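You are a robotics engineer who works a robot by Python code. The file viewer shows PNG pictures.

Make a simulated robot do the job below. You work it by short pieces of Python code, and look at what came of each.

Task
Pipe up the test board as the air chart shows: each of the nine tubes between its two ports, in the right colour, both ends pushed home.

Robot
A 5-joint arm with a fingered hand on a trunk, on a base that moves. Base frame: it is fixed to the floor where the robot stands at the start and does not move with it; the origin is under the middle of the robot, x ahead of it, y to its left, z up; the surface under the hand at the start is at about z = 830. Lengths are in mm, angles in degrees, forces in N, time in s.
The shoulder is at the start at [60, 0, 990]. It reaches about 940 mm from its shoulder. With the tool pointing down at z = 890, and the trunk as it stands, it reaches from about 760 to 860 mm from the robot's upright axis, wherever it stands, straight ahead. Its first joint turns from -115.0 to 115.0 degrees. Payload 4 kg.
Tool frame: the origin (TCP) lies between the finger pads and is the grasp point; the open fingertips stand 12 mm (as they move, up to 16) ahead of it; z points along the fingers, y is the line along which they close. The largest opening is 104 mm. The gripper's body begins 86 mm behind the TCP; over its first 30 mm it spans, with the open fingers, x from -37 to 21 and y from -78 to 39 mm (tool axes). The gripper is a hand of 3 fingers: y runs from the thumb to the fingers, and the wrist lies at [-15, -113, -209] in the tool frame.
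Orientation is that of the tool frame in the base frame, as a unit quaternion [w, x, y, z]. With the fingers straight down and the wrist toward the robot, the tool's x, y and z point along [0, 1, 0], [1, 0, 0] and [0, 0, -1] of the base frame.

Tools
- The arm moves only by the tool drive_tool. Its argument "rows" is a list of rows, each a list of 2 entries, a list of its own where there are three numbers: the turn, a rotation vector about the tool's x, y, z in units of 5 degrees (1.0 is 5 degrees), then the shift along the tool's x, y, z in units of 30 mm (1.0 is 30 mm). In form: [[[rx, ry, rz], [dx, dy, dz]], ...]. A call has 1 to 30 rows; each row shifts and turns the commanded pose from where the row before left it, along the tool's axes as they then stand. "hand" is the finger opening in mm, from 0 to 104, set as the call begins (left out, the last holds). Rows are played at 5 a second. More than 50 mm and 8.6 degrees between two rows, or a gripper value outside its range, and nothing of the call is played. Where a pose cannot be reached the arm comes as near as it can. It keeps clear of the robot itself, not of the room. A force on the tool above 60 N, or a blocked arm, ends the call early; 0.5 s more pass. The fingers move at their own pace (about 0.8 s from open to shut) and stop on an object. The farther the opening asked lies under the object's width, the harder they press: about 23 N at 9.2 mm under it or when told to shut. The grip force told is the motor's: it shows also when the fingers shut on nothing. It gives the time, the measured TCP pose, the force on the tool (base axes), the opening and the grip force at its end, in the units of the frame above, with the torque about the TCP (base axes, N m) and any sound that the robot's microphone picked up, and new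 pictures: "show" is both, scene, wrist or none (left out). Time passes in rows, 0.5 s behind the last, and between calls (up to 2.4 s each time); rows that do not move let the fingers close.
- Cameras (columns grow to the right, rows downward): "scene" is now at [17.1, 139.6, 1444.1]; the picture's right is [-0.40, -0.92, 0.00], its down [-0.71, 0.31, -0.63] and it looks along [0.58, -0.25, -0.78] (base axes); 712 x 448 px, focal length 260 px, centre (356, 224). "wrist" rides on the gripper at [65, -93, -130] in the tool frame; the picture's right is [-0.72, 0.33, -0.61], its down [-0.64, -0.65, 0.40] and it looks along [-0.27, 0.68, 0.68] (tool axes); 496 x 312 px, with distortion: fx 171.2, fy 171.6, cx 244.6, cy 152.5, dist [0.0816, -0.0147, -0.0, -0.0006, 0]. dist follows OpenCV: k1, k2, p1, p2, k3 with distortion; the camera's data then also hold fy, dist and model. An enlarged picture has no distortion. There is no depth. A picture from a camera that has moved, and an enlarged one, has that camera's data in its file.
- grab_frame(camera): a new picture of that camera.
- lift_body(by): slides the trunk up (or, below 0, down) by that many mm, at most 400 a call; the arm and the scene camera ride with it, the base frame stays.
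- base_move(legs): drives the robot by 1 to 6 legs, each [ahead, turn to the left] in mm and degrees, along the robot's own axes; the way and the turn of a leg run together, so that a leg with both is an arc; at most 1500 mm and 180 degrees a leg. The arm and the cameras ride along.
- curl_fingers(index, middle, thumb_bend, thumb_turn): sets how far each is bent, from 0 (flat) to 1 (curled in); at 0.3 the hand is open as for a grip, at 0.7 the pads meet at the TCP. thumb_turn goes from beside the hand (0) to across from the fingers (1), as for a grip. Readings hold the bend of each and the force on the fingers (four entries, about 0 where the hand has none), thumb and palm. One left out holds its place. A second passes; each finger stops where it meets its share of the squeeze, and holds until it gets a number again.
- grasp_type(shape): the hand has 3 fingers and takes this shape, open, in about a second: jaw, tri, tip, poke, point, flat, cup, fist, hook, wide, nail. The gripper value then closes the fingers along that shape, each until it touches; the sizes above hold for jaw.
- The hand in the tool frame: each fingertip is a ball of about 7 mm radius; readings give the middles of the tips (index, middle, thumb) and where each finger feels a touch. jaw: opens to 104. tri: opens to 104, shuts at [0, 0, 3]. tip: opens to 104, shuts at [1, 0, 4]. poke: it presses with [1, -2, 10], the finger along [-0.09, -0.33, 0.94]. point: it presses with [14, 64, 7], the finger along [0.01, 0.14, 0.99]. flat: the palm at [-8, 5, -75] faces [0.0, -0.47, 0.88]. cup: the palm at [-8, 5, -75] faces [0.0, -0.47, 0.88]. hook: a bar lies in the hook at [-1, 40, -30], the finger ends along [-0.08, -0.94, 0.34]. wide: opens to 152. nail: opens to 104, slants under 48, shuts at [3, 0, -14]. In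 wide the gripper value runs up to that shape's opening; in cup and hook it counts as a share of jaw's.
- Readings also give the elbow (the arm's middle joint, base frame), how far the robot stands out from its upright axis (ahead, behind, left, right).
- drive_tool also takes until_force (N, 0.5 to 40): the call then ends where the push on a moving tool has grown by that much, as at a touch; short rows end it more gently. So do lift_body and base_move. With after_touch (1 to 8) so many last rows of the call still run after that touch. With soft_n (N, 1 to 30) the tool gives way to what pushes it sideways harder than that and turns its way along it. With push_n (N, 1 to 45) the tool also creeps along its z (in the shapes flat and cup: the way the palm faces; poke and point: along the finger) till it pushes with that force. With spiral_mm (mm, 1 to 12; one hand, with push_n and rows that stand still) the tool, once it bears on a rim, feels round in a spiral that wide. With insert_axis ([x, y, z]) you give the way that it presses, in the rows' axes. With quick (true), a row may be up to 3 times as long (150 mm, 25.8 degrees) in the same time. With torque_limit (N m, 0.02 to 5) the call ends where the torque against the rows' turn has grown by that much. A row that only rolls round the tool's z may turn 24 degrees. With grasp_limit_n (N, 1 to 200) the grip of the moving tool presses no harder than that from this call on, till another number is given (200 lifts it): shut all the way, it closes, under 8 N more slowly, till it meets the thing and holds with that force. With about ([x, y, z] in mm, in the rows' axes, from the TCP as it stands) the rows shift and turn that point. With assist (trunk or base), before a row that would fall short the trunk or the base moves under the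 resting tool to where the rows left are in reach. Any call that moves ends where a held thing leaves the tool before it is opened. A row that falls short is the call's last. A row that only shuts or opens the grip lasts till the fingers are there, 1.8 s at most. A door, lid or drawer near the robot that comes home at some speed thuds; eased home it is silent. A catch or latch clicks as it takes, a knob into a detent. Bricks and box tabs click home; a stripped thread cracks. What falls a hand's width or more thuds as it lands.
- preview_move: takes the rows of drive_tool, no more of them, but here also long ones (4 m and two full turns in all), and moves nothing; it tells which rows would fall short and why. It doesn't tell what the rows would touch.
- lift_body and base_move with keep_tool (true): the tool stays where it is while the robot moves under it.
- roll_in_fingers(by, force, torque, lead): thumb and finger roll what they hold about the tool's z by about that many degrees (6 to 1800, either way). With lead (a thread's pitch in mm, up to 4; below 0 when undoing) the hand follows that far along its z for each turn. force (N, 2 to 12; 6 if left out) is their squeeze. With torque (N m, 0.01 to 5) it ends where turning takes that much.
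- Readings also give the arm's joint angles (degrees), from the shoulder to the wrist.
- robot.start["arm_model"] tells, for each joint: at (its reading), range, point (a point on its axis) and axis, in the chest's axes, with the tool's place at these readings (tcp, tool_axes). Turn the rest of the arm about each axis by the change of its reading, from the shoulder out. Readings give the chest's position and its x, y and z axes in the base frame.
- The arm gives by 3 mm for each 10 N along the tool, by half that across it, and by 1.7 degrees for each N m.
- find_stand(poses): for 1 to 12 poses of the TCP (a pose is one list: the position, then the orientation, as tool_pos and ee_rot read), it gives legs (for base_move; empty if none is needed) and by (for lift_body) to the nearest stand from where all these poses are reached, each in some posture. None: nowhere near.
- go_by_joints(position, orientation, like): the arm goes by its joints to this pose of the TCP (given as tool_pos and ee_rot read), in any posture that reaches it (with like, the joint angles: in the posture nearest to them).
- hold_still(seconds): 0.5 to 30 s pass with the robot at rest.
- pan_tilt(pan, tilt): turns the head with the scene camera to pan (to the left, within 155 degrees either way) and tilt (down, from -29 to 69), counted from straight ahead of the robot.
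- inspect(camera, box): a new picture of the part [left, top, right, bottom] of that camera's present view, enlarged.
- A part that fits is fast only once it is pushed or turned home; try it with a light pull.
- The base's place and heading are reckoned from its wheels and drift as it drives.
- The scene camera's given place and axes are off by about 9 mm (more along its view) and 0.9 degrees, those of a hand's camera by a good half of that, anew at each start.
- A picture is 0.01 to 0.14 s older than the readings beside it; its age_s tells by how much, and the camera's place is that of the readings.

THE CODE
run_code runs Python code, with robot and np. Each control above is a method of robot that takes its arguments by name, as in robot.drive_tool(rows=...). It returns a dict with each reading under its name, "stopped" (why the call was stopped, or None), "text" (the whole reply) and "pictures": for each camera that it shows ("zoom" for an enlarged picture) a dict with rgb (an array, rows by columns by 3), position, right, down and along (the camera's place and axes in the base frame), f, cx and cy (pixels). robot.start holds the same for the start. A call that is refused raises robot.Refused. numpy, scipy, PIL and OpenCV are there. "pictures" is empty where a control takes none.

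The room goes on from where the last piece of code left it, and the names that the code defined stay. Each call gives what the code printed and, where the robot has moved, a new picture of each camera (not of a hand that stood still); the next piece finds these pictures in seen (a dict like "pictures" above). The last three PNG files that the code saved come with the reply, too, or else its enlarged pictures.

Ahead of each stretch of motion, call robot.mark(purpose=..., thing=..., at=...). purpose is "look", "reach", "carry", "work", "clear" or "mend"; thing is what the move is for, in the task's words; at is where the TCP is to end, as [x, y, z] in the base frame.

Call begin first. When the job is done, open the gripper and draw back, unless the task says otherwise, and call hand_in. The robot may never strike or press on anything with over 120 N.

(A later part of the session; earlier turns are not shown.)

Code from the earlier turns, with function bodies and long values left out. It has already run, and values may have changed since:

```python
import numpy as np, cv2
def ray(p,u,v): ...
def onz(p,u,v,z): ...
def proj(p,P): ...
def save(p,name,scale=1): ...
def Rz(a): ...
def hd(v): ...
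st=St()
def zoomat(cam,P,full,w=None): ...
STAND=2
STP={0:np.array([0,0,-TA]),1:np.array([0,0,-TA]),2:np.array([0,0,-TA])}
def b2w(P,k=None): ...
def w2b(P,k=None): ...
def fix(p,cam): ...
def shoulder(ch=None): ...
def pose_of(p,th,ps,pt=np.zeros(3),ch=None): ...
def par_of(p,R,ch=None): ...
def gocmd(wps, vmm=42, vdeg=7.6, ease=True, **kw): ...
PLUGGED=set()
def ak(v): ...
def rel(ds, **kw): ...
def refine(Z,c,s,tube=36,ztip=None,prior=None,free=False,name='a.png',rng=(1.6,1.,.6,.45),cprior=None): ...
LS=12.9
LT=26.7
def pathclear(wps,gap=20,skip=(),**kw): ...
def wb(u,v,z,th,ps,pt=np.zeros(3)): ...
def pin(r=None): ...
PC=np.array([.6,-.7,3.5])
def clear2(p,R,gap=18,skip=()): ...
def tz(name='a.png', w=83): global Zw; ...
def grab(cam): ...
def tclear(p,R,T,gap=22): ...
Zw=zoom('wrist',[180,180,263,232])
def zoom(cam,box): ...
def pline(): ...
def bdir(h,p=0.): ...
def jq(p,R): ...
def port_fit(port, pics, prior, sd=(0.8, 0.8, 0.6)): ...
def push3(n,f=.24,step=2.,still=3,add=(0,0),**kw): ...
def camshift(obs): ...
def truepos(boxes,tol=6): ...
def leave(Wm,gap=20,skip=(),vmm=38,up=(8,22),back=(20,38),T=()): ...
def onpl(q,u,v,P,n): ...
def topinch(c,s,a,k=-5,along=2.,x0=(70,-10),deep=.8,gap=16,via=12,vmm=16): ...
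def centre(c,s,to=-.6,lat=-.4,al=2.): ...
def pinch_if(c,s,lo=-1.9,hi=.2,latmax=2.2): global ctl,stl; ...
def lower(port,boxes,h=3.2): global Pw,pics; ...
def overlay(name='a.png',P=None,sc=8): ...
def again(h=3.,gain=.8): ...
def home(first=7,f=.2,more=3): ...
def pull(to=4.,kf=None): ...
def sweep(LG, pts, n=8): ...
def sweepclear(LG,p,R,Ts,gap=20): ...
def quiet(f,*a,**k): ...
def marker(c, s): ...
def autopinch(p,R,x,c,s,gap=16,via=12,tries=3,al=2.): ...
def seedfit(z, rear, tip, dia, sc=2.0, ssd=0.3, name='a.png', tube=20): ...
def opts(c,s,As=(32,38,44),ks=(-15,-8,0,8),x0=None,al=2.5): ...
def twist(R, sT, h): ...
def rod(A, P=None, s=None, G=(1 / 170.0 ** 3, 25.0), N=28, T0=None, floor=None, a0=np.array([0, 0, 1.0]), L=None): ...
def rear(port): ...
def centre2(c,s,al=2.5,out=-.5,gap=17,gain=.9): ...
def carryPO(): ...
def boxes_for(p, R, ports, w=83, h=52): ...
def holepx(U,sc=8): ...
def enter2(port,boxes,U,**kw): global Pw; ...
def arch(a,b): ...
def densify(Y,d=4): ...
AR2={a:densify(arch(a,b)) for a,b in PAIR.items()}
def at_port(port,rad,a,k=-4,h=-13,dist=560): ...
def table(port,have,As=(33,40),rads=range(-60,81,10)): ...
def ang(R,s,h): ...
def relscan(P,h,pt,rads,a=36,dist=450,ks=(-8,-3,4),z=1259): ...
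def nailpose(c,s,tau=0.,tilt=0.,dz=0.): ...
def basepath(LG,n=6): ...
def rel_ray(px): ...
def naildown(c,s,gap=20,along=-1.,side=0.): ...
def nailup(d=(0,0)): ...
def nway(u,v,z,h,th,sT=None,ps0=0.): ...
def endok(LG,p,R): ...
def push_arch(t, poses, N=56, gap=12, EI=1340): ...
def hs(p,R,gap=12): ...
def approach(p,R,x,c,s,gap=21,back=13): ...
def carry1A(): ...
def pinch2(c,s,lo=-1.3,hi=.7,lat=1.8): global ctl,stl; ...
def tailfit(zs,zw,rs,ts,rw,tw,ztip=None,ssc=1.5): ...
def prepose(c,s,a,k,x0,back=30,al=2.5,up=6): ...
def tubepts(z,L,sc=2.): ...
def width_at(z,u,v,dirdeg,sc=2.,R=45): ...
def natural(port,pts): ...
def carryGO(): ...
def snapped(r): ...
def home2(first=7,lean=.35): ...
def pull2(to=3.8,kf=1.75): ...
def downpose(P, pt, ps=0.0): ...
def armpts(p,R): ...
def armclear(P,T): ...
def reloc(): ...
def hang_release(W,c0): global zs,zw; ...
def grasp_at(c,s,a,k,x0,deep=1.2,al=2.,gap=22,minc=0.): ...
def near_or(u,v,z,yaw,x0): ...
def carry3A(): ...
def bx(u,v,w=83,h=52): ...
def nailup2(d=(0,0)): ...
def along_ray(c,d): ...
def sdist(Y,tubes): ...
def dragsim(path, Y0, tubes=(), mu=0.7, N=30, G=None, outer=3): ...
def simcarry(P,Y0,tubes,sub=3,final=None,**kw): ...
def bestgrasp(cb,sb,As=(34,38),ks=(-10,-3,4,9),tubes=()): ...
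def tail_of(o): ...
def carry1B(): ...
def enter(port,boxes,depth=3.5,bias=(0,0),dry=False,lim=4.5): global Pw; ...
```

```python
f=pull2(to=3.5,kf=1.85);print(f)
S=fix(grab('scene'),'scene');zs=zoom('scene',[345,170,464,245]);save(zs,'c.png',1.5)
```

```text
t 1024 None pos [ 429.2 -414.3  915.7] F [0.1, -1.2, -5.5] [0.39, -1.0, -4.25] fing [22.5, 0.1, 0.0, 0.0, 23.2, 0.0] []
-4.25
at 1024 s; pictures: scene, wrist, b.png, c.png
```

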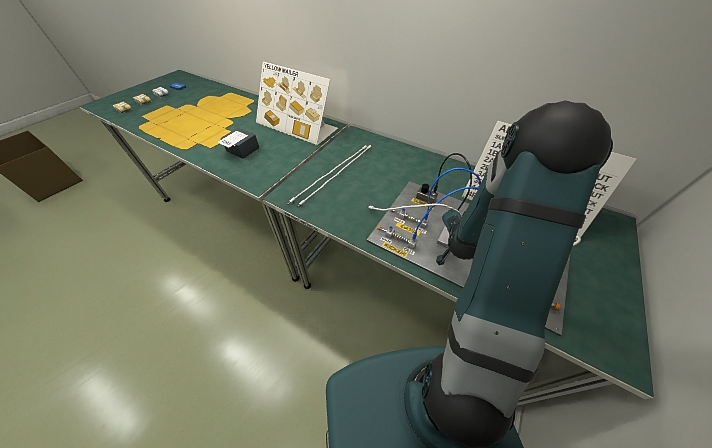

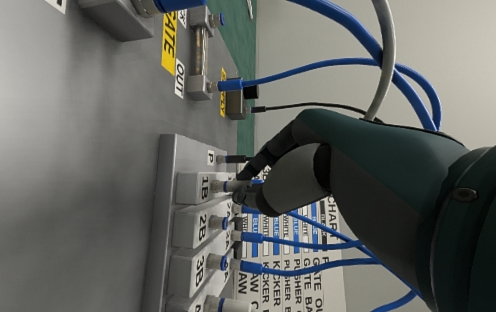

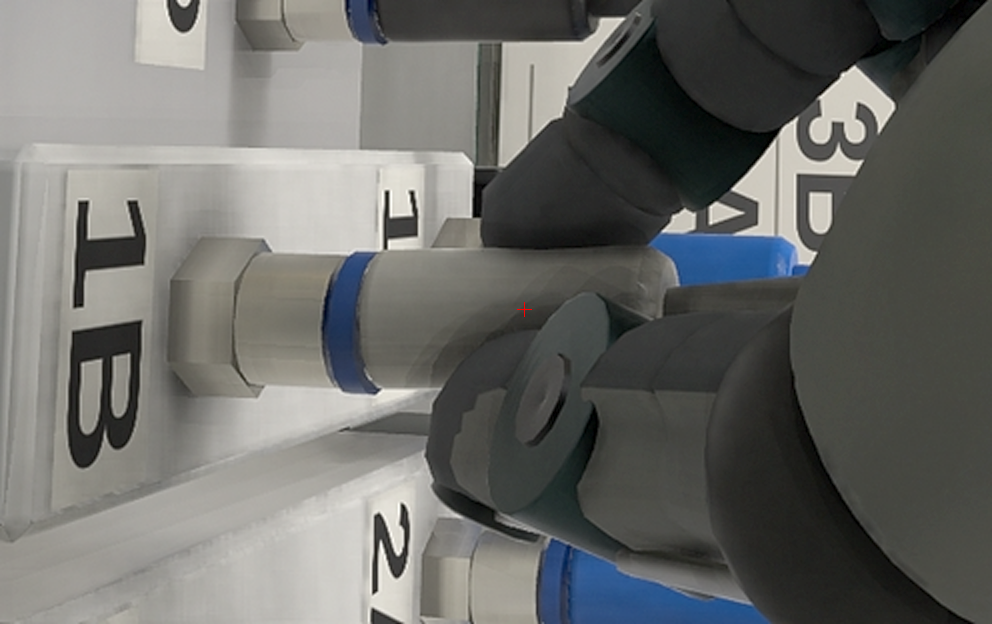

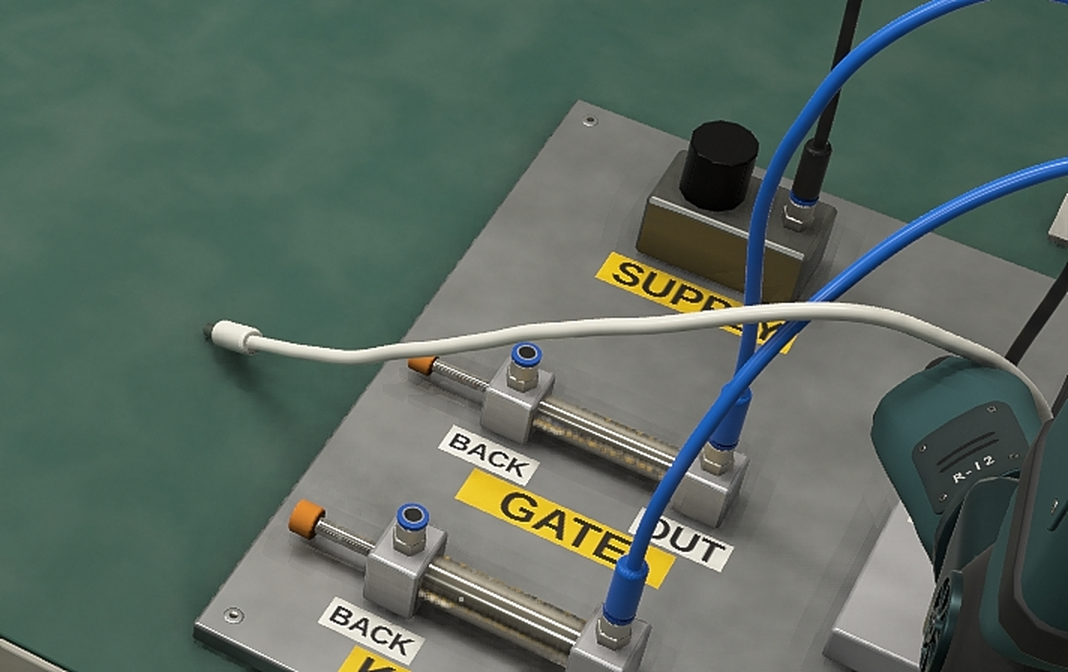

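```python
PLUGGED.add('1B')
def monotail(zs,rear_,tip_,sc=1.5,zt=835.):
    q=fix(zs,'scene');B=onz(q,tip_[0]/sc,tip_[1]/sc,zt);o_,d=ray(q,rear_[0]/sc,rear_[1]/sc);b=(B-o_)@d;h2=(LS+LT)**2-(np.linalg.norm(B-o_)**2-b*b)
    A=o_+d*(b-np.sqrt(max(h2,0)));s_=(B-A)/np.linalg.norm(B-A);c_,s_,_=refine({'scene':zs},A+LS*s_,s_,tube=15,ztip=832,name='d.png',ssd=.2)
    print(b2w(c_),'hd %.0f pitch %.0f'%(hd(s_)+STP[STAND][2],np.degrees(np.arcsin(s_[2]))),'rad %.0f'%(hd(c_-shoulder())+STP[STAND][2]));return c_,s_
c,s=monotail(zs,(250,342),(206,330))
print(bestgrasp(b2w(c),Rz(STP[STAND][2])@s,As=(34,38),ks=(-10,-3,4,9,13)))
```

```text
cost 17 n [63] c [437.78 -93.37 848.94] hd 60 pitch -33 sd [0.53 0.4  0.56] [1.5 1.1] 
[ 444.38 -104.22  848.94] hd 63 pitch -33 rad 40
[(1.8, 34, 13, [68.0, 82.0], []), (1.5, 38, 13, [72.0, 81.0], []), (0.9, 34, 9, [72.0, 89.0], [])]
at 1024 s; pictures: d.png
```

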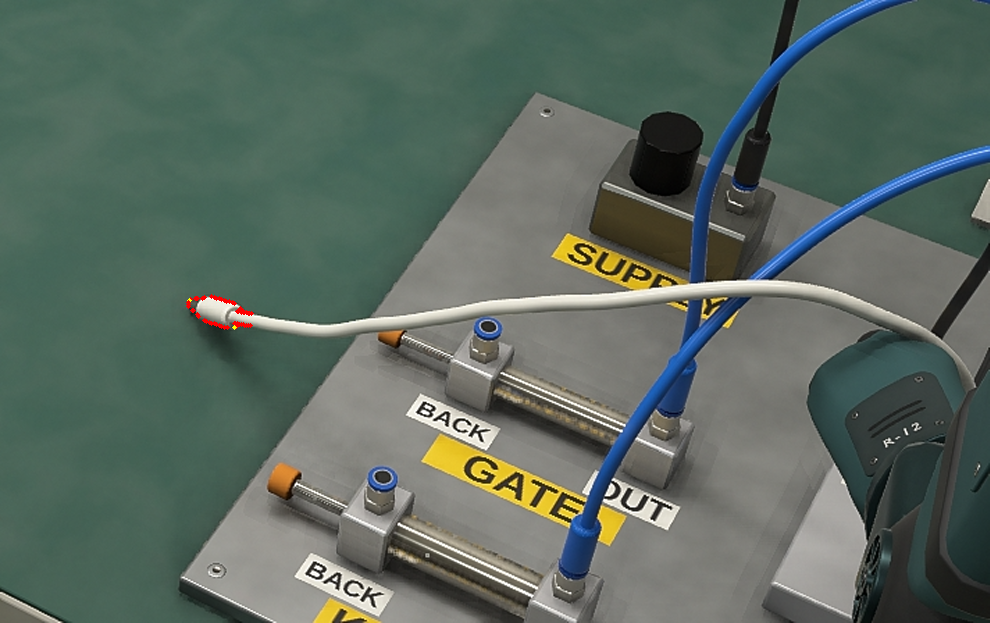

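```python
T1=densify(np.array([[455,-430,926],[450,-422,985],[425,-385,1035],[398,-330,1035],[388,-270,995],[398,-205,935],[420,-150,885],[444,-104,849.]]))
q=fix(zs,'scene');im=cv2.resize(zs['rgb'],None,fx=1.5,fy=1.5,interpolation=cv2.INTER_CUBIC).copy()
for T_,col in ((T1,(255,0,0)),(AR2['3A'],(255,255,0))):
    for Pt in T_[::3]:
        u=np.array(proj(q,w2b(Pt)))*1.5;cv2.circle(im,(int(u[0]),int(u[1])),2,col,-1)
save(im,'c.png')
Wm=[wb(375,-415,980,42,-45),wb(320,-325,985,55,-15),wb(330,-210,960,62,32),wb(395,-120,915,64,66)]
th,ps=par_of(st.p,st.R);W0=[np.r_[st.p-st.R[:,2]*b+[0,0,u_],th,ps] for b,u_ in zip((20,40),(6,14))]
print([b2w(w[:3]).round() for w in W0])
st.cmd=None;P=pathclear(W0+Wm,22,skip=('1B',),vmm=40)
for t in (T1,AR2['3A']): print([tclear(a,b,t,22)[0] for a,b in P])
```

```text
[array([ 439., -419.,  937.]), array([ 428., -412.,  960.])]
n 18 all ok True qmin [  2.   9.   0. 100.   0. -46. -47.] qmax [ 27.  41.   0. 143.   0.  13.  66.]
[33.1, 67.9, 90.2, 93.0, 79.6, 68.8, 63.8, 63.6, 66.2, 71.4, 73.9, 65.7, 61.1, 59.6, 61.4, 56.7, 60.8, 63.1]
[12, -2, 17, 33, 35, 34, 31, 26, 22, 21, 21, 21, 23, 21, 17, 17, 19, 20]
[30, 5, 15, 23, 16, 16, 23, 30, 39, 49, 60, 71, 79, 85, 87, 90, 94, 98]
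at 1024 s; pictures: c.png
```

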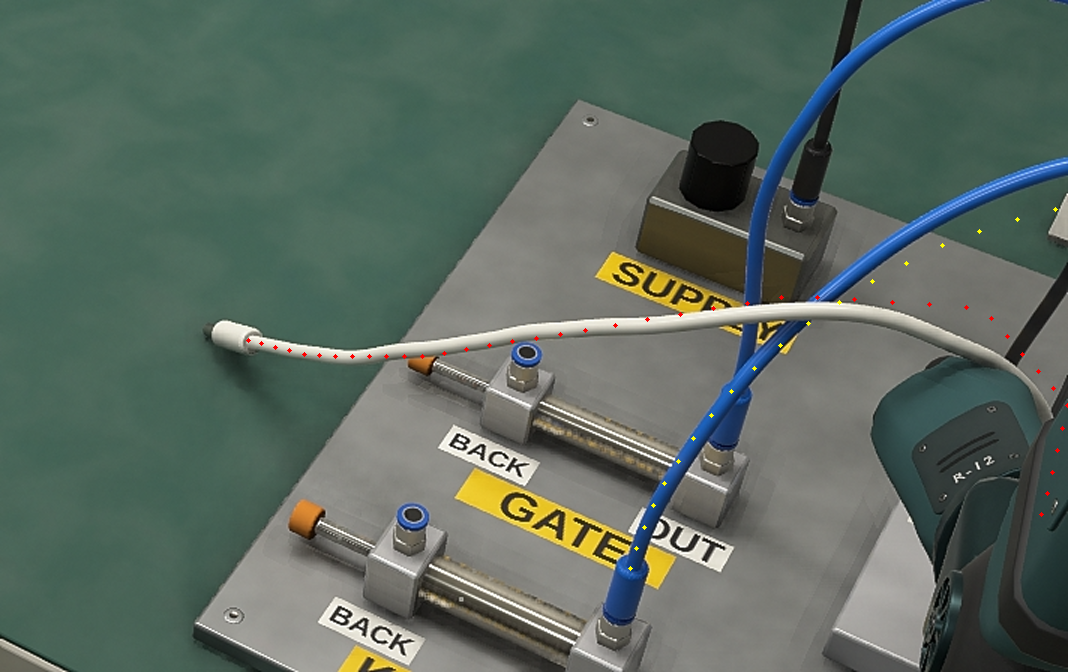

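```python
Wm=[wb(375,-415,975,42,-45),wb(315,-325,980,55,-15),wb(320,-210,960,60,30),wb(360,-125,930,62,52)]
robot.mark(purpose='clear',thing='white tube end in 1B',at=Wm[-1][:3].round().tolist())
r=leave(Wm,gap=22,skip=('1B',),vmm=40,up=(4,9),back=(20,40),T=[T1,AR2['3A']])
S=fix(grab('scene'),'scene');zs=zoomat('scene',c,S);save(zs,'c.png',1.5)
Wf=fix(grab('wrist'),'wrist');zw=zoomat('wrist',c,Wf);save(zw,'b.png',2)
```

```text
n 16 all ok True qmin [  0.   9.   0. 107.   0. -46. -47.] qmax [ 27.  36.   0. 143.   0.   9.  52.]
[33.2, 67.5, 86.4, 88.6, 75.1, 65.4, 61.2, 61.7, 65.6, 71.8, 73.1, 66.4, 65.1, 66.4, 64.2, 65.8]
[13, 1, 19, 36, 40, 38, 35, 30, 27, 27, 28, 30, 33, 32, 35, 36]
[30, 7, 17, 25, 18, 19, 26, 32, 41, 50, 62, 77, 89, 98, 104, 108]
t 1025 None pos [ 429.6 -413.9  915.7] F [0.0, -1.0, 0.0] None fing [0.0, 0.1, 0.0, 0.1, 0.1, 0.0] []
t 1029 stop None pos [ 356.8 -113.   930.9] err [ 4.22 -2.53  0.9 ] rot err 0.3 F [0.1, 0.5, -0.4] gap 22.9 grip 0.0
at 1029 s; pictures: scene, wrist, c.png, b.png
```

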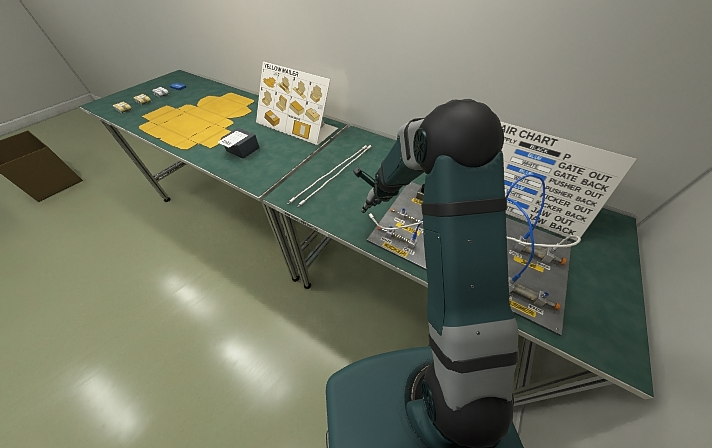

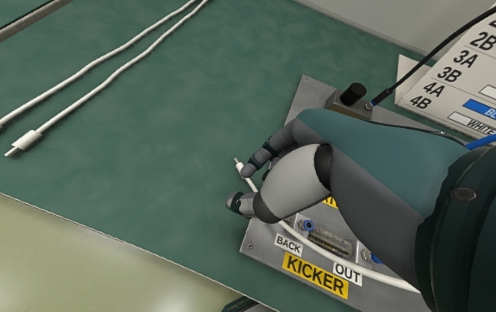

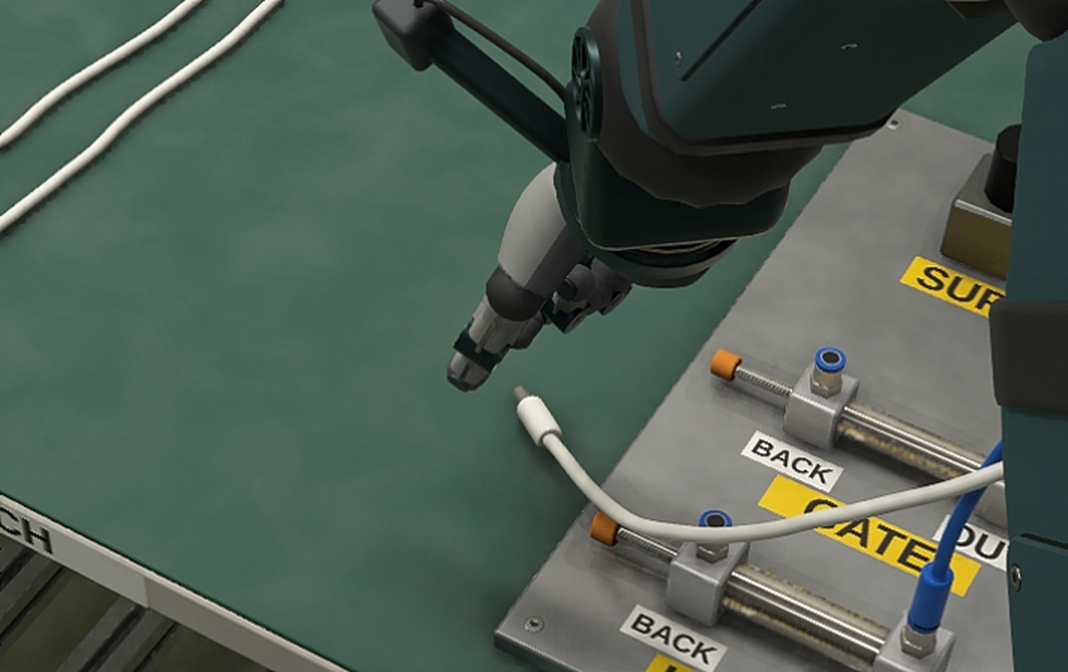

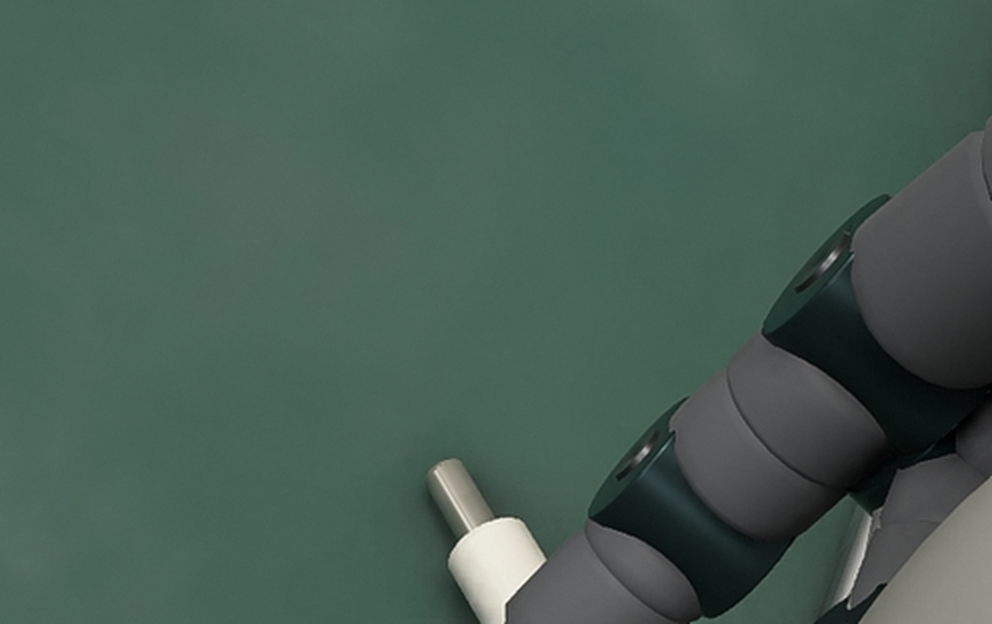

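```python
c,s=monotail(zs,(548,438),(519,390))
zw=zoomat('wrist',c,Wf);c,s,_=refine({'scene':zs,'wrist':zw},c,s,tube=10,ztip=None,name='d.png');print(b2w(c),hd(s)+STP[STAND][2],(c+LT*s)[2])
zb=zoom('scene',[355,170,475,270]);save(zb,'c.png',1.5);save(Wf,'b.png',2)
```

```text
cost 16 n [64] c [ 401.61 -111.93  843.59] hd 44 pitch -19 sd [0.41 0.3  0.63] [0.5 1.2] 
[ 409.05 -124.33  843.59] hd 46 pitch -19 rad 40
cost 41 n [59, 49] c [ 400.19 -111.72  845.57] hd 45 pitch -19 sd [0.19 0.11 0.4 ] [0.2 0.7] 
[ 407.63 -124.18  845.57] 47.15254603558088 836.6810017289624
at 1029 s; pictures: d.png, c.png, b.png
```

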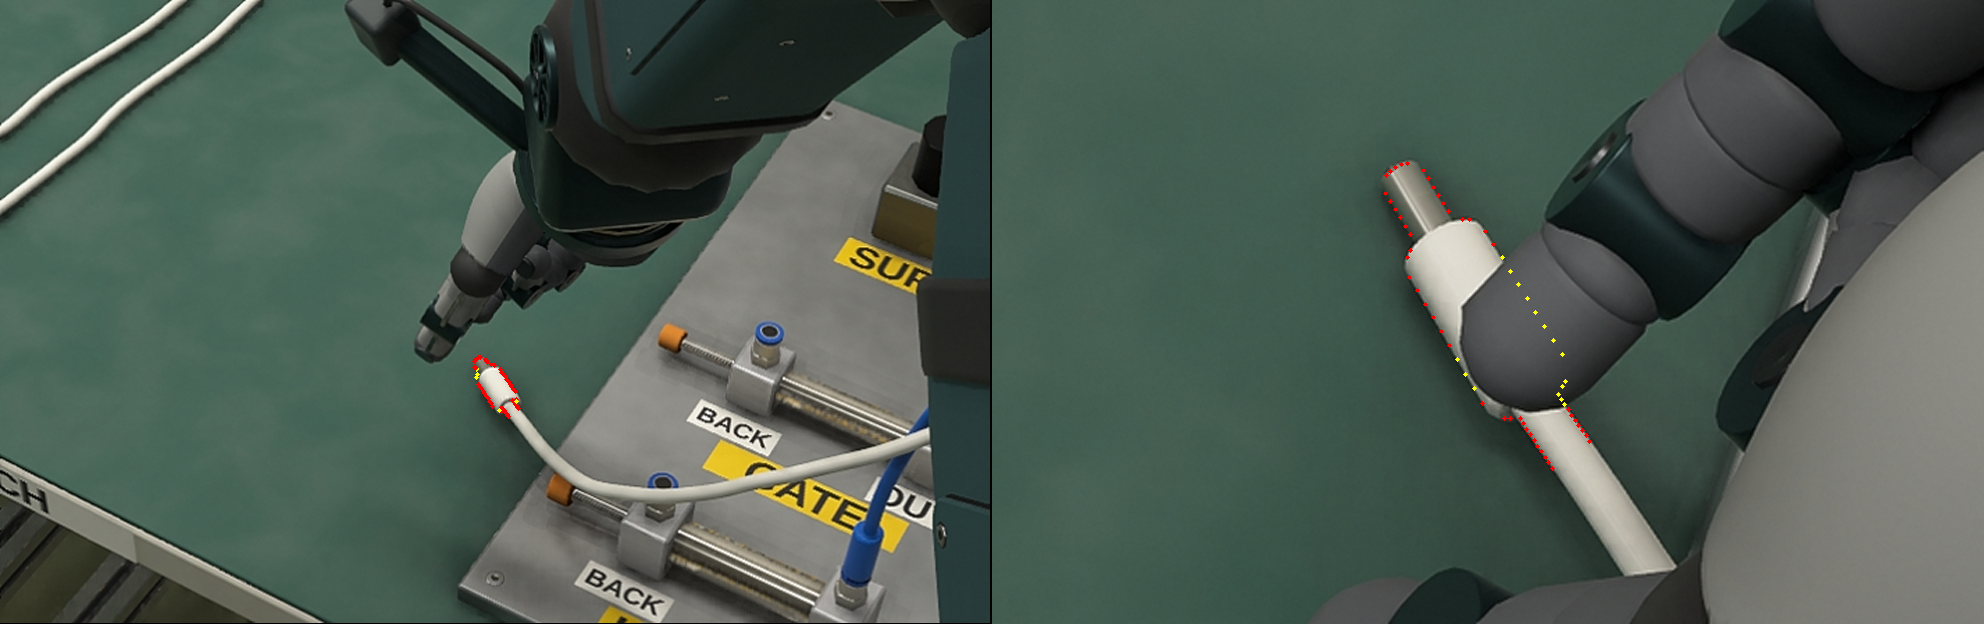

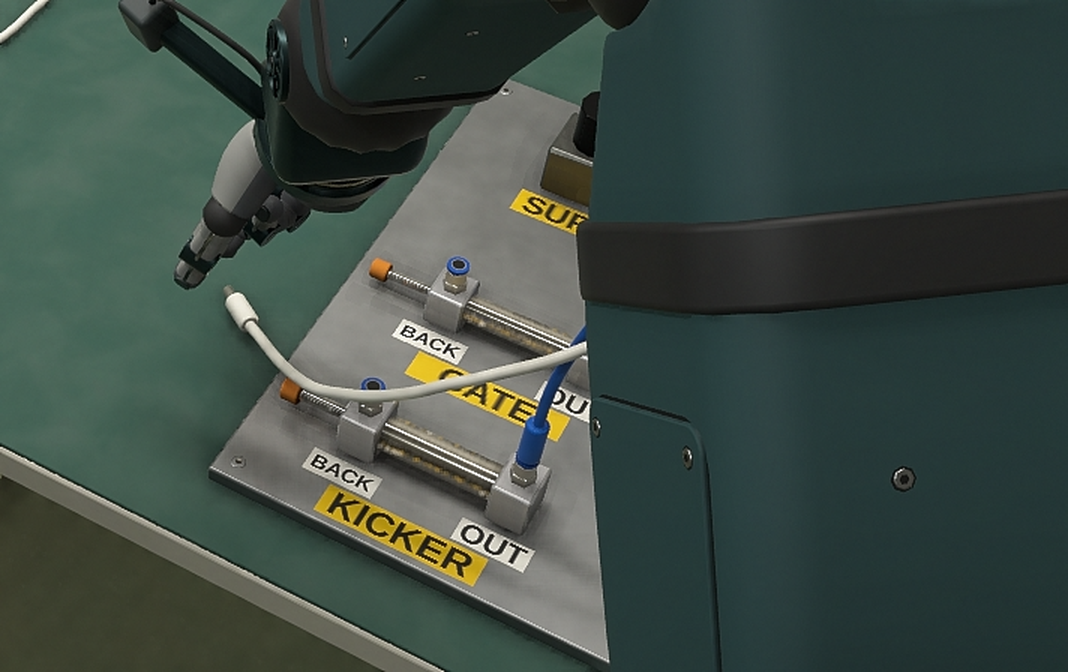

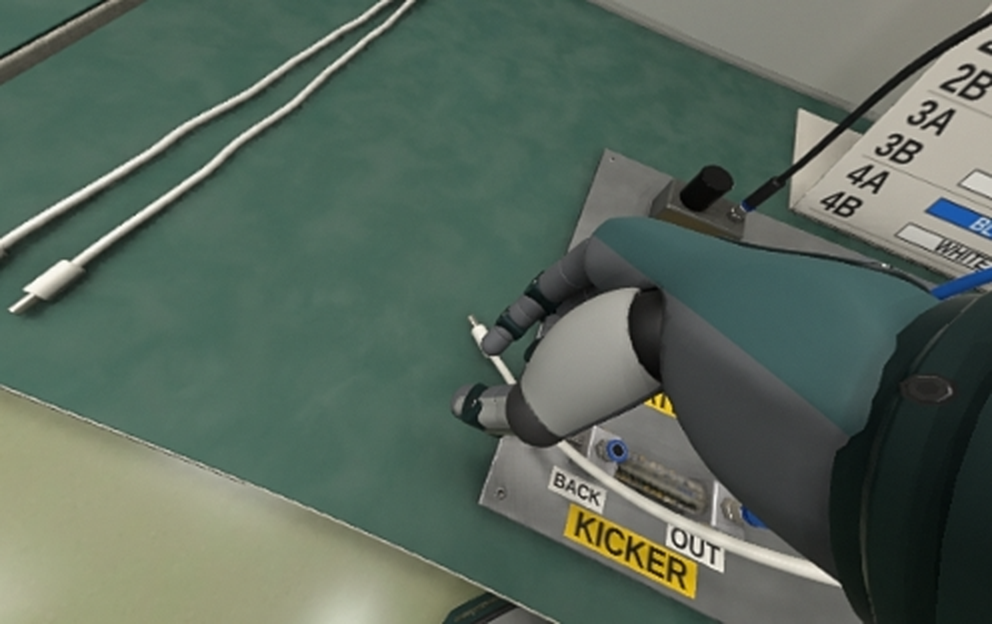

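```python
c,s,_=refine({'wrist':zw},c,s,tube=10,ztip=831.3,name=None,ssd=.05,rng=(.8,.45));print(b2w(c))
for al in (2.5,6):
  print('al',al);opts(c,s,As=(30,36,42),ks=(0,8,16,24),x0=(65,100),al=al)
```

```text
cost 9 n [50] c [ 401.31 -111.81  842.15] hd 45 pitch -17 sd [0.18 0.13 0.58] [0.3 0.9] 
[ 408.74 -124.22  842.15]
al 2.5
30 0 [ 63. 124.] (True, [2, 50, 104, -1, 124]) (-10.9, -17.2, [3.0, 41.0, -31.0])
30 8 [ 56. 114.] (True, [2, 50, 108, -11, 114]) (-9.8, -15.9, [3.0, 41.0, -31.0])
30 16 [ 50. 102.] (True, [3, 51, 110, -21, 102]) (-7.0, -11.9, [-10.0, 30.0, -32.0])
30 24 [45. 86.] (True, [3, 52, 111, -28, 86]) (-2.2, -5.0, [-10.0, 30.0, -32.0])
36 0 [ 67. 117.] (True, [2, 50, 101, 6, 117]) (-9.6, -13.5, [3.0, 41.0, -31.0])
36 8 [ 60. 108.] (True, [3, 50, 105, -4, 108]) (-8.5, -11.9, [3.0, 41.0, -31.0])
36 16 [55. 97.] (True, [3, 50, 107, -13, 97]) (-6.0, -7.9, [-10.0, 30.0, -32.0])
36 24 [49. 83.] (True, [3, 51, 109, -20, 83]) (-2.4, -2.4, [-10.0, 30.0, -32.0])
42 0 [ 71. 112.] (True, [2, 50, 98, 13, 112]) (-8.5, -12.1, [2.0, 36.0, -23.0])
42 8 [ 65. 103.] (True, [3, 50, 102, 3, 103]) (-7.5, -9.5, [2.0, 36.0, -23.0])
42 16 [59. 93.] (True, [3, 50, 104, -5, 93]) (-5.3, -5.7, [2.0, 36.0, -23.0])
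42 24 [54. 81.] (True, [3, 50, 106, -11, 81]) (-2.9, -0.2, [-10.0, 30.0, -32.0])
al 6
30 0 [ 63. 124.] (True, [2, 49, 105, -1, 124]) (-9.8, -16.2, [3.0, 41.0, -31.0])
30 8 [ 56. 114.] (True, [2, 50, 108, -12, 114]) (-8.7, -14.8, [3.0, 41.0, -31.0])
30 16 [ 50. 102.] (True, [3, 51, 110, -21, 102]) (-5.9, -10.9, [2.0, 36.0, -23.0])
30 24 [45. 86.] (True, [3, 52, 112, -29, 86]) (-1.1, -3.9, [-10.0, 30.0, -32.0])
36 0 [ 67. 117.] (True, [2, 49, 102, 5, 117]) (-8.5, -14.2, [2.0, 36.0, -23.0])
36 8 [ 60. 108.] (True, [3, 49, 106, -5, 108]) (-7.4, -12.7, [2.0, 36.0, -23.0])
36 16 [55. 97.] (True, [3, 50, 108, -13, 97]) (-4.9, -8.6, [2.0, 36.0, -23.0])
36 24 [49. 83.] (True, [3, 50, 109, -20, 83]) (-1.4, -1.3, [-10.0, 30.0, -32.0])
42 0 [ 71. 112.] (True, [3, 50, 99, 12, 112]) (-7.4, -11.7, [2.0, 36.0, -23.0])
42 8 [ 65. 103.] (True, [3, 49, 102, 3, 103]) (-6.4, -10.2, [2.0, 36.0, -23.0])
42 16 [59. 93.] (True, [3, 49, 105, -5, 93]) (-4.3, -6.7, [2.0, 36.0, -23.0])
42 24 [54. 80.] (True, [4, 50, 107, -12, 80]) (-1.9, 0.8, [-10.0, 30.0, -32.0])
at 1029 s; pictures: none, as the robot has not moved
```

```python
def wpc(u,v,z,th,ps): return wb(u,v,z,th,ps,PC)
for x in ((50,75),(46,62),(44,50)):
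    w=wpc(407,-127,846,*x);p_,R_=pose_of(w[:3],w[3],w[4]);print(x,clear2(p_,R_,32),np.round(ak(R_.T@s)),'idx',b2w(p_+R_@[0,23,3.6]).round(),'thumb',b2w(p_+R_@[0,-23,3.6]).round())
for x in ((46,50),(44,42),(42,35)):
    w=wpc(345,-100,846,*x);p_,R_=pose_of(w[:3],w[3],w[4]);print(x,clear2(p_,R_,32),np.round(ak(R_.T@bdir(92,-22))),'idx',b2w(p_+R_@[0,23,3.6]).round(),'thumb',b2w(p_+R_@[0,-23,3.6]).round())
```

```text
(50, 75) (-1.1, 4.0, [3.0, 46.0, -31.0]) [39. 28.] idx [ 428. -134.  838.] thumb [ 387. -121.  853.]
(46, 62) (2.4, 7.2, [3.0, 46.0, -31.0]) [37. 34.] idx [ 430. -131.  841.] thumb [ 385. -124.  849.]
(44, 50) (5.2, 14.3, [0.0, -36.0, -34.0]) [36. 40.] idx [ 431. -128.  844.] thumb [ 385. -127.  847.]
(46, 50) (4.4, 19.9, [2.0, 38.0, -15.0]) [36.  4.] idx [369. -99. 844.] thumb [ 323. -102.  847.]
(44, 42) (4.8, 19.2, [0.0, -29.0, -13.0]) [39.  7.] idx [368. -96. 846.] thumb [ 323. -104.  845.]
(42, 35) (2.7, 17.5, [0.0, -29.0, -13.0]) [41. 11.] idx [368. -94. 848.] thumb [ 324. -106.  844.]
at 1029 s; pictures: none, as the robot has not moved
```

```python
def tricurve(qa,A,qb,B,sa=2,sb=1.5):
    B=np.array(B,float);t=np.linspace(0,len(B)-1,300);Bd=np.c_[np.interp(t,range(len(B)),B[:,0]),np.interp(t,range(len(B)),B[:,1])]/sb;RB=[ray(qb,*b) for b in Bd];out=[]
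    for a in A:
        o1,d1=ray(qa,a[0]/sa,a[1]/sa);best=None
        for o2,d2 in RB:
            x=np.linalg.lstsq(np.c_[d1,-d2],o2-o1,rcond=None)[0];e=np.linalg.norm(o1+d1*x[0]-o2-d2*x[1])
            if best is None or e<best[0]: best=(e,o1+d1*x[0])
        out.append(b2w(best[1]));print(out[-1].round(),round(best[0],1))
    return np.array(out)
Yb=tricurve(Wf,[(510,380),(560,442),(610,490),(700,536),(770,562),(830,580)],fix(zs,'scene'),[(548,438),(580,478),(610,512),(645,529),(690,533),(770,529),(850,510),(1000,468),(1100,440)])
```

```text
[ 384. -152.  857.] 0.0
[ 356. -192.  875.] 0.1
[ 340. -216.  902.] 0.2
[ 336. -247.  927.] 0.0
[ 337. -266.  942.] 0.1
[ 340. -278.  953.] 0.1
at 1029 s; pictures: none, as the robot has not moved
```

```python
T1=densify(np.r_[[[455,-430,926],[445,-420,975],[410,-385,1012],[365,-330,995]],Yb[::-1],[b2w(c-LS*s)]])
W=[wpc(392,-122,890,50,50),wpc(408,-126,862,45,50),wpc(408,-126,846,44,50),wpc(382,-110,846,44,48),wpc(345,-100,846,44,45),wpc(352,-100,846,44,45)]
P=pathclear(W,34,vmm=12);print([tclear(a,b,T1,34) for a,b in P])
```

```text
n 16 all ok True qmin [ -2.  37.   0. 108.   0. -28.  45.] qmax [  3.  50.   0. 114.   0.   6.  52.]
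[63.0, 60.5, 57.1, 49.8, 43.4, 35.1, 25.3, 13.9, 5.1, 5.3, 5.4, 5.5, 5.7, 5.5, 5.4, 5.4]
[(56, [0.0, 24.0, 4.0]), (50, [0.0, 24.0, 4.0]), (45, [0.0, 24.0, 4.0]), (39, [0.0, 24.0, 4.0]), (33, [0.0, 24.0, 4.0]), (26, [0.0, -24.0, 3.0]), (15, [0.0, -24.0, 3.0]), (8, [0.0, -24.0, 3.0]), (4, [-15.0, -66.0, -146.0]), (7, [-15.0, -66.0, -146.0]), (11, [-15.0, -66.0, -146.0]), (11, [-10.0, 21.0, -34.0]), (12, [-10.0, 30.0, -32.0]), (16, [-10.0, 30.0, -32.0]), (18, [-10.0, 30.0, -32.0]), (17, [-10.0, 30.0, -32.0])]
at 1029 s; pictures: none, as the robot has not moved
```

```python
robot.mark(purpose='mend',thing='free end of the white 1B tube, turned to be gripped',at=W[-1][:3].round().tolist())
r=gocmd(W,vmm=14,vdeg=5,hand=34);tz('b.png')
S=fix(grab('scene'),'scene');zs=zoomat('scene',st.p,S);save(zs,'c.png',1.5)
```

```text
t 1032 stop None pos [350.3 -88.9 849.8] err [ 3.7  -1.53  1.1 ] rot err 0.5 F [-0.1, 0.5, 0.1] gap 33.6 grip 0.1
at 1032 s; pictures: scene, wrist, b.png, c.png
```

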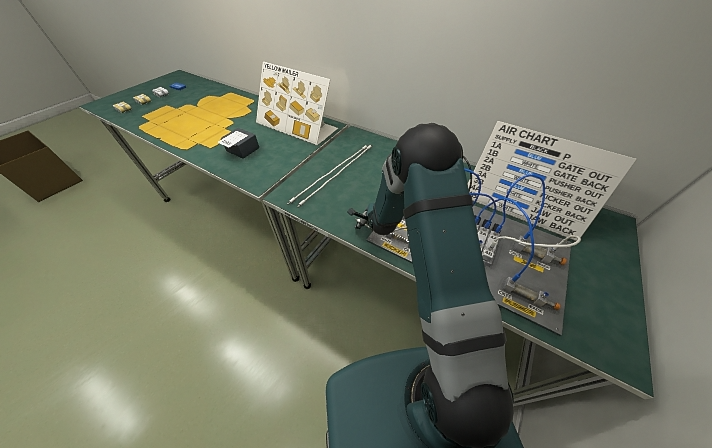

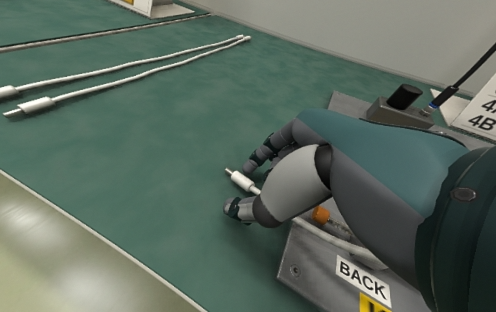

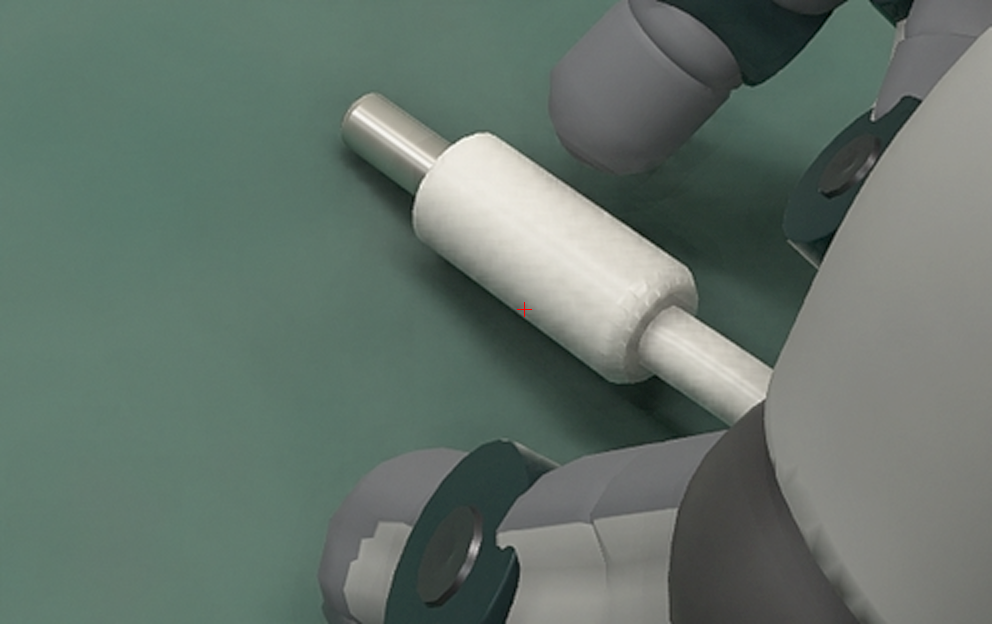

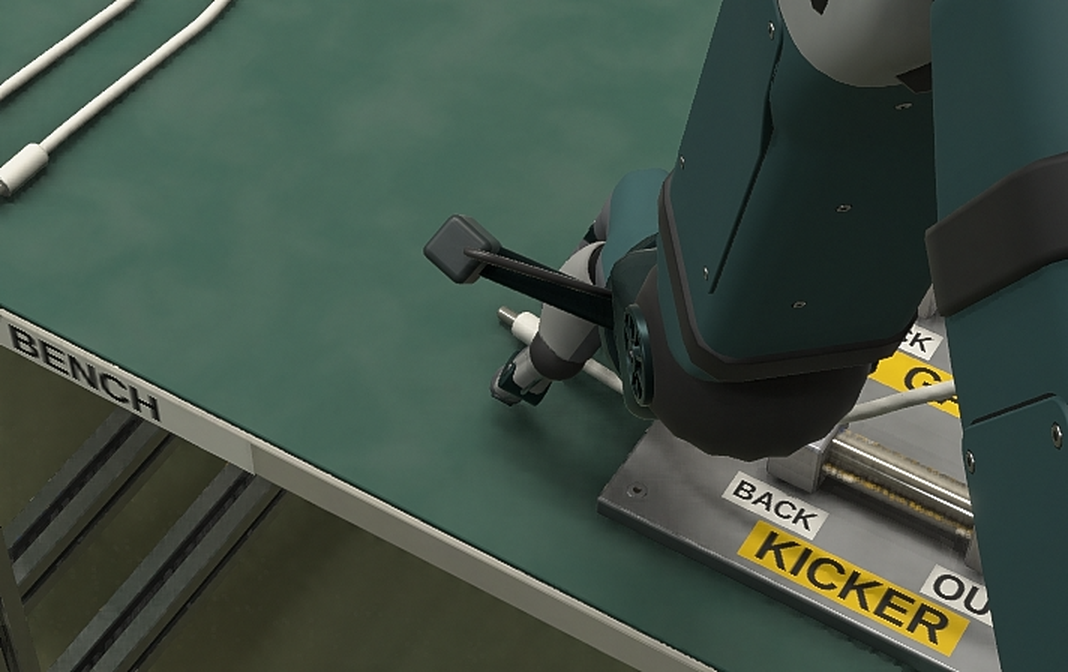

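```python
c,s=seedfit(Zw,(660,330),(358,112),135,tube=10)
c2,s2,_=refine({'wrist':Zw},c,s,tube=10,ztip=831.5,name=None,ssd=.1,rng=(.8,.45));print(b2w(c2),(c2+LT*s2)[2])
opts(c2,s2,As=(34,40),ks=(0,8,16),x0=(50,60))
```

```text
cost 10 n [65] c [357.79 -86.09 842.58] hd 69 pitch -16 sd [0.45 0.13 0.7 ] [0.5 0.7] 
score 150 board [ 364.15 -100.42  842.58] hd 71 pitch -16
outward 4.0 along 4.7 toward index 8.8 skew 27 a,k [43. 25.]
cost 10 n [65] c [358.23 -86.   841.9 ] hd 69 pitch -15 sd [0.36 0.12 0.57] [0.5 0.7] 
[ 364.59 -100.31  841.9 ] 834.8153278632287
34 0 [58. 91.] (True, [-1, 48, 108, -8, 91]) (-5.2, -0.5, [2.0, 32.0, -15.0])
34 8 [50. 77.] (True, [-1, 49, 111, -21, 77]) (-2.1, 5.6, [2.0, 32.0, -15.0])
34 16 [40. 60.] (True, [-1, 51, 114, -35, 60]) (2.0, 15.1, [2.0, 32.0, -15.0])
40 0 [63. 87.] (True, [-1, 48, 105, 0, 87]) (-5.1, 0.3, [2.0, 32.0, -15.0])
40 8 [55. 75.] (True, [-1, 49, 108, -12, 75]) (-2.9, 5.3, [2.0, 32.0, -15.0])
40 16 [48. 61.] (True, [-1, 49, 111, -23, 61]) (0.1, 12.5, [2.0, 32.0, -15.0])
at 1032 s; pictures: a.png
```

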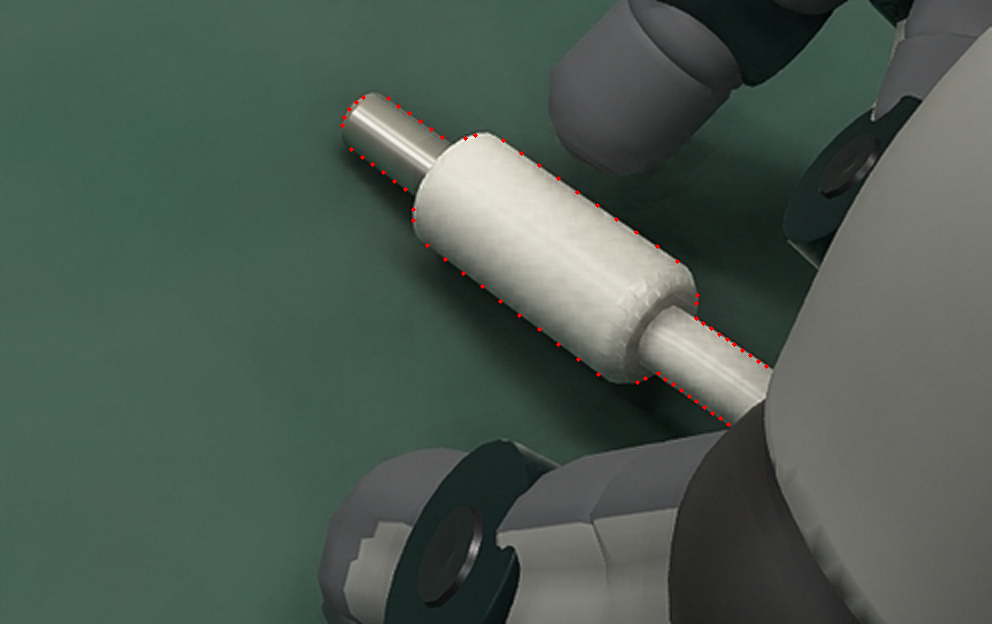

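```python
W=[wpc(325,-94,844,43,47),wpc(298,-92,843.5,42,48),wpc(304,-92,843.5,42,48)]
P=pathclear(W,30,vmm=14)
r=gocmd(W,vmm=14,vdeg=5,hand=30);tz('b.png')
S=fix(grab('scene'),'scene');zs=zoomat('scene',st.p,S);save(zs,'c.png',1.5)
```

```text
n 6 all ok True qmin [ -6.  48.   0. 114.   0. -35.  46.] qmax [ -3.  48.   0. 120.   0. -29.  48.]
[4.8, 3.8, 3.3, 3.1, 2.9, 2.9]
t 1034 stop None pos [300.7 -78.6 846.9] err [ 1.64 -1.2   0.82] rot err 0.4 F [0.1, -0.5, 0.3] gap 32.6 grip 0.0
at 1034 s; pictures: scene, wrist, b.png, c.png
```

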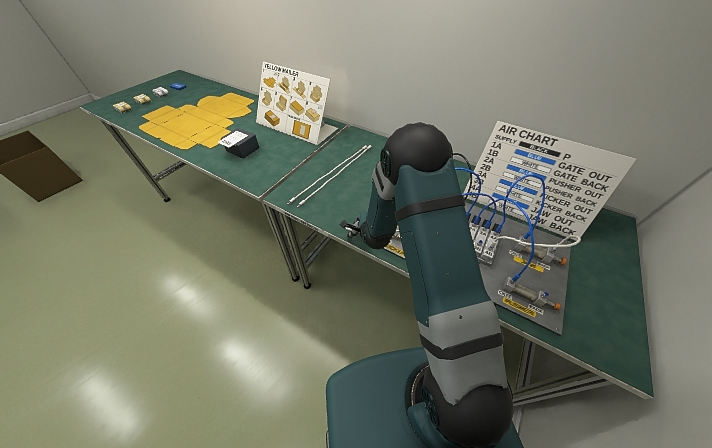

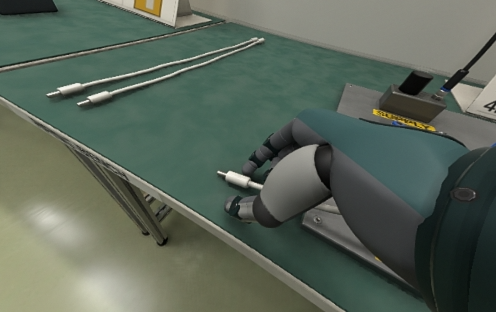

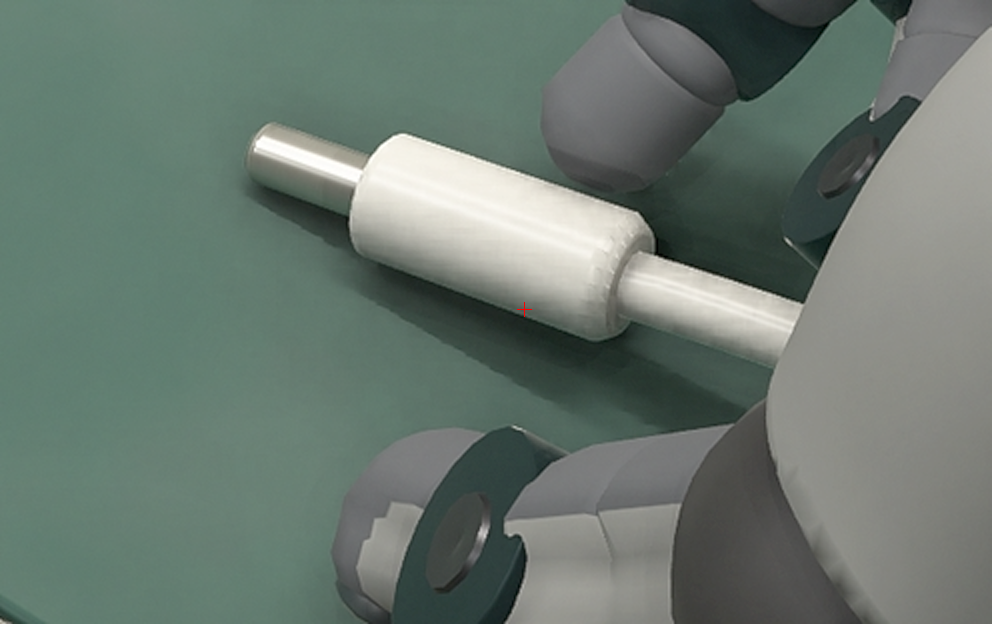

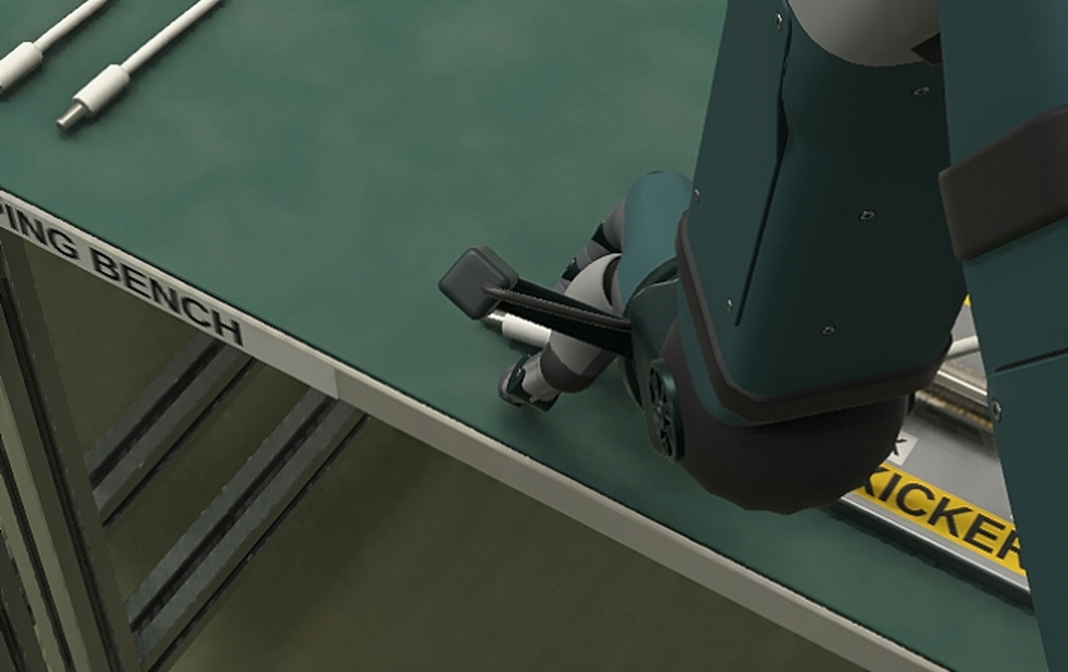

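```python
c,s=seedfit(Zw,(622,277),(255,148),133,tube=10)
c2,s2,_=refine({'wrist':Zw},c,s,tube=10,ztip=831.5,name=None,ssd=.1,rng=(.8,.45));print(b2w(c2),(c2+LT*s2)[2])
opts(c2,s2,As=(34,38),ks=(0,4,8,12),x0=(45,50))
```

```text
cost 8 n [64] c [307.34 -70.33 840.43] hd 87 pitch -15 sd [0.43 0.17 0.66] [0.7 0.8] 
score 141 board [313.06 -86.86 840.43] hd 89 pitch -15
outward 1.9 along 7.4 toward index 8.6 skew 9 a,k [42. 10.]
cost 9 n [64] c [306.91 -70.5  841.1 ] hd 87 pitch -15 sd [0.36 0.14 0.54] [0.7 0.8] 
[312.64 -87.05 841.1 ] 834.1174670275755
34 0 [47. 68.] (True, [-5, 48, 117, -28, 68]) (-1.3, 9.2, [2.0, 32.0, -15.0])
34 4 [39. 58.] (True, [-5, 50, 119, -40, 58]) (1.7, 14.1, [0.0, -21.0, -13.0])
34 8 [27. 42.] (True, [-6, 54, 121, -58, 42]) (-3.2, 8.1, [0.0, -21.0, -13.0])
38 0 [52. 68.] (True, [-5, 47, 114, -19, 68]) (-2.4, 7.9, [2.0, 32.0, -15.0])
38 4 [46. 59.] (True, [-5, 48, 117, -29, 59]) (-0.1, 12.8, [2.0, 32.0, -15.0])
38 8 [38. 49.] (True, [-5, 50, 119, -40, 49]) (0.5, 13.2, [0.0, -21.0, -13.0])
38 12 [28. 35.] (True, [-6, 53, 121, -56, 35]) (-4.2, 8.1, [0.0, -21.0, -13.0])
at 1034 s; pictures: a.png
```

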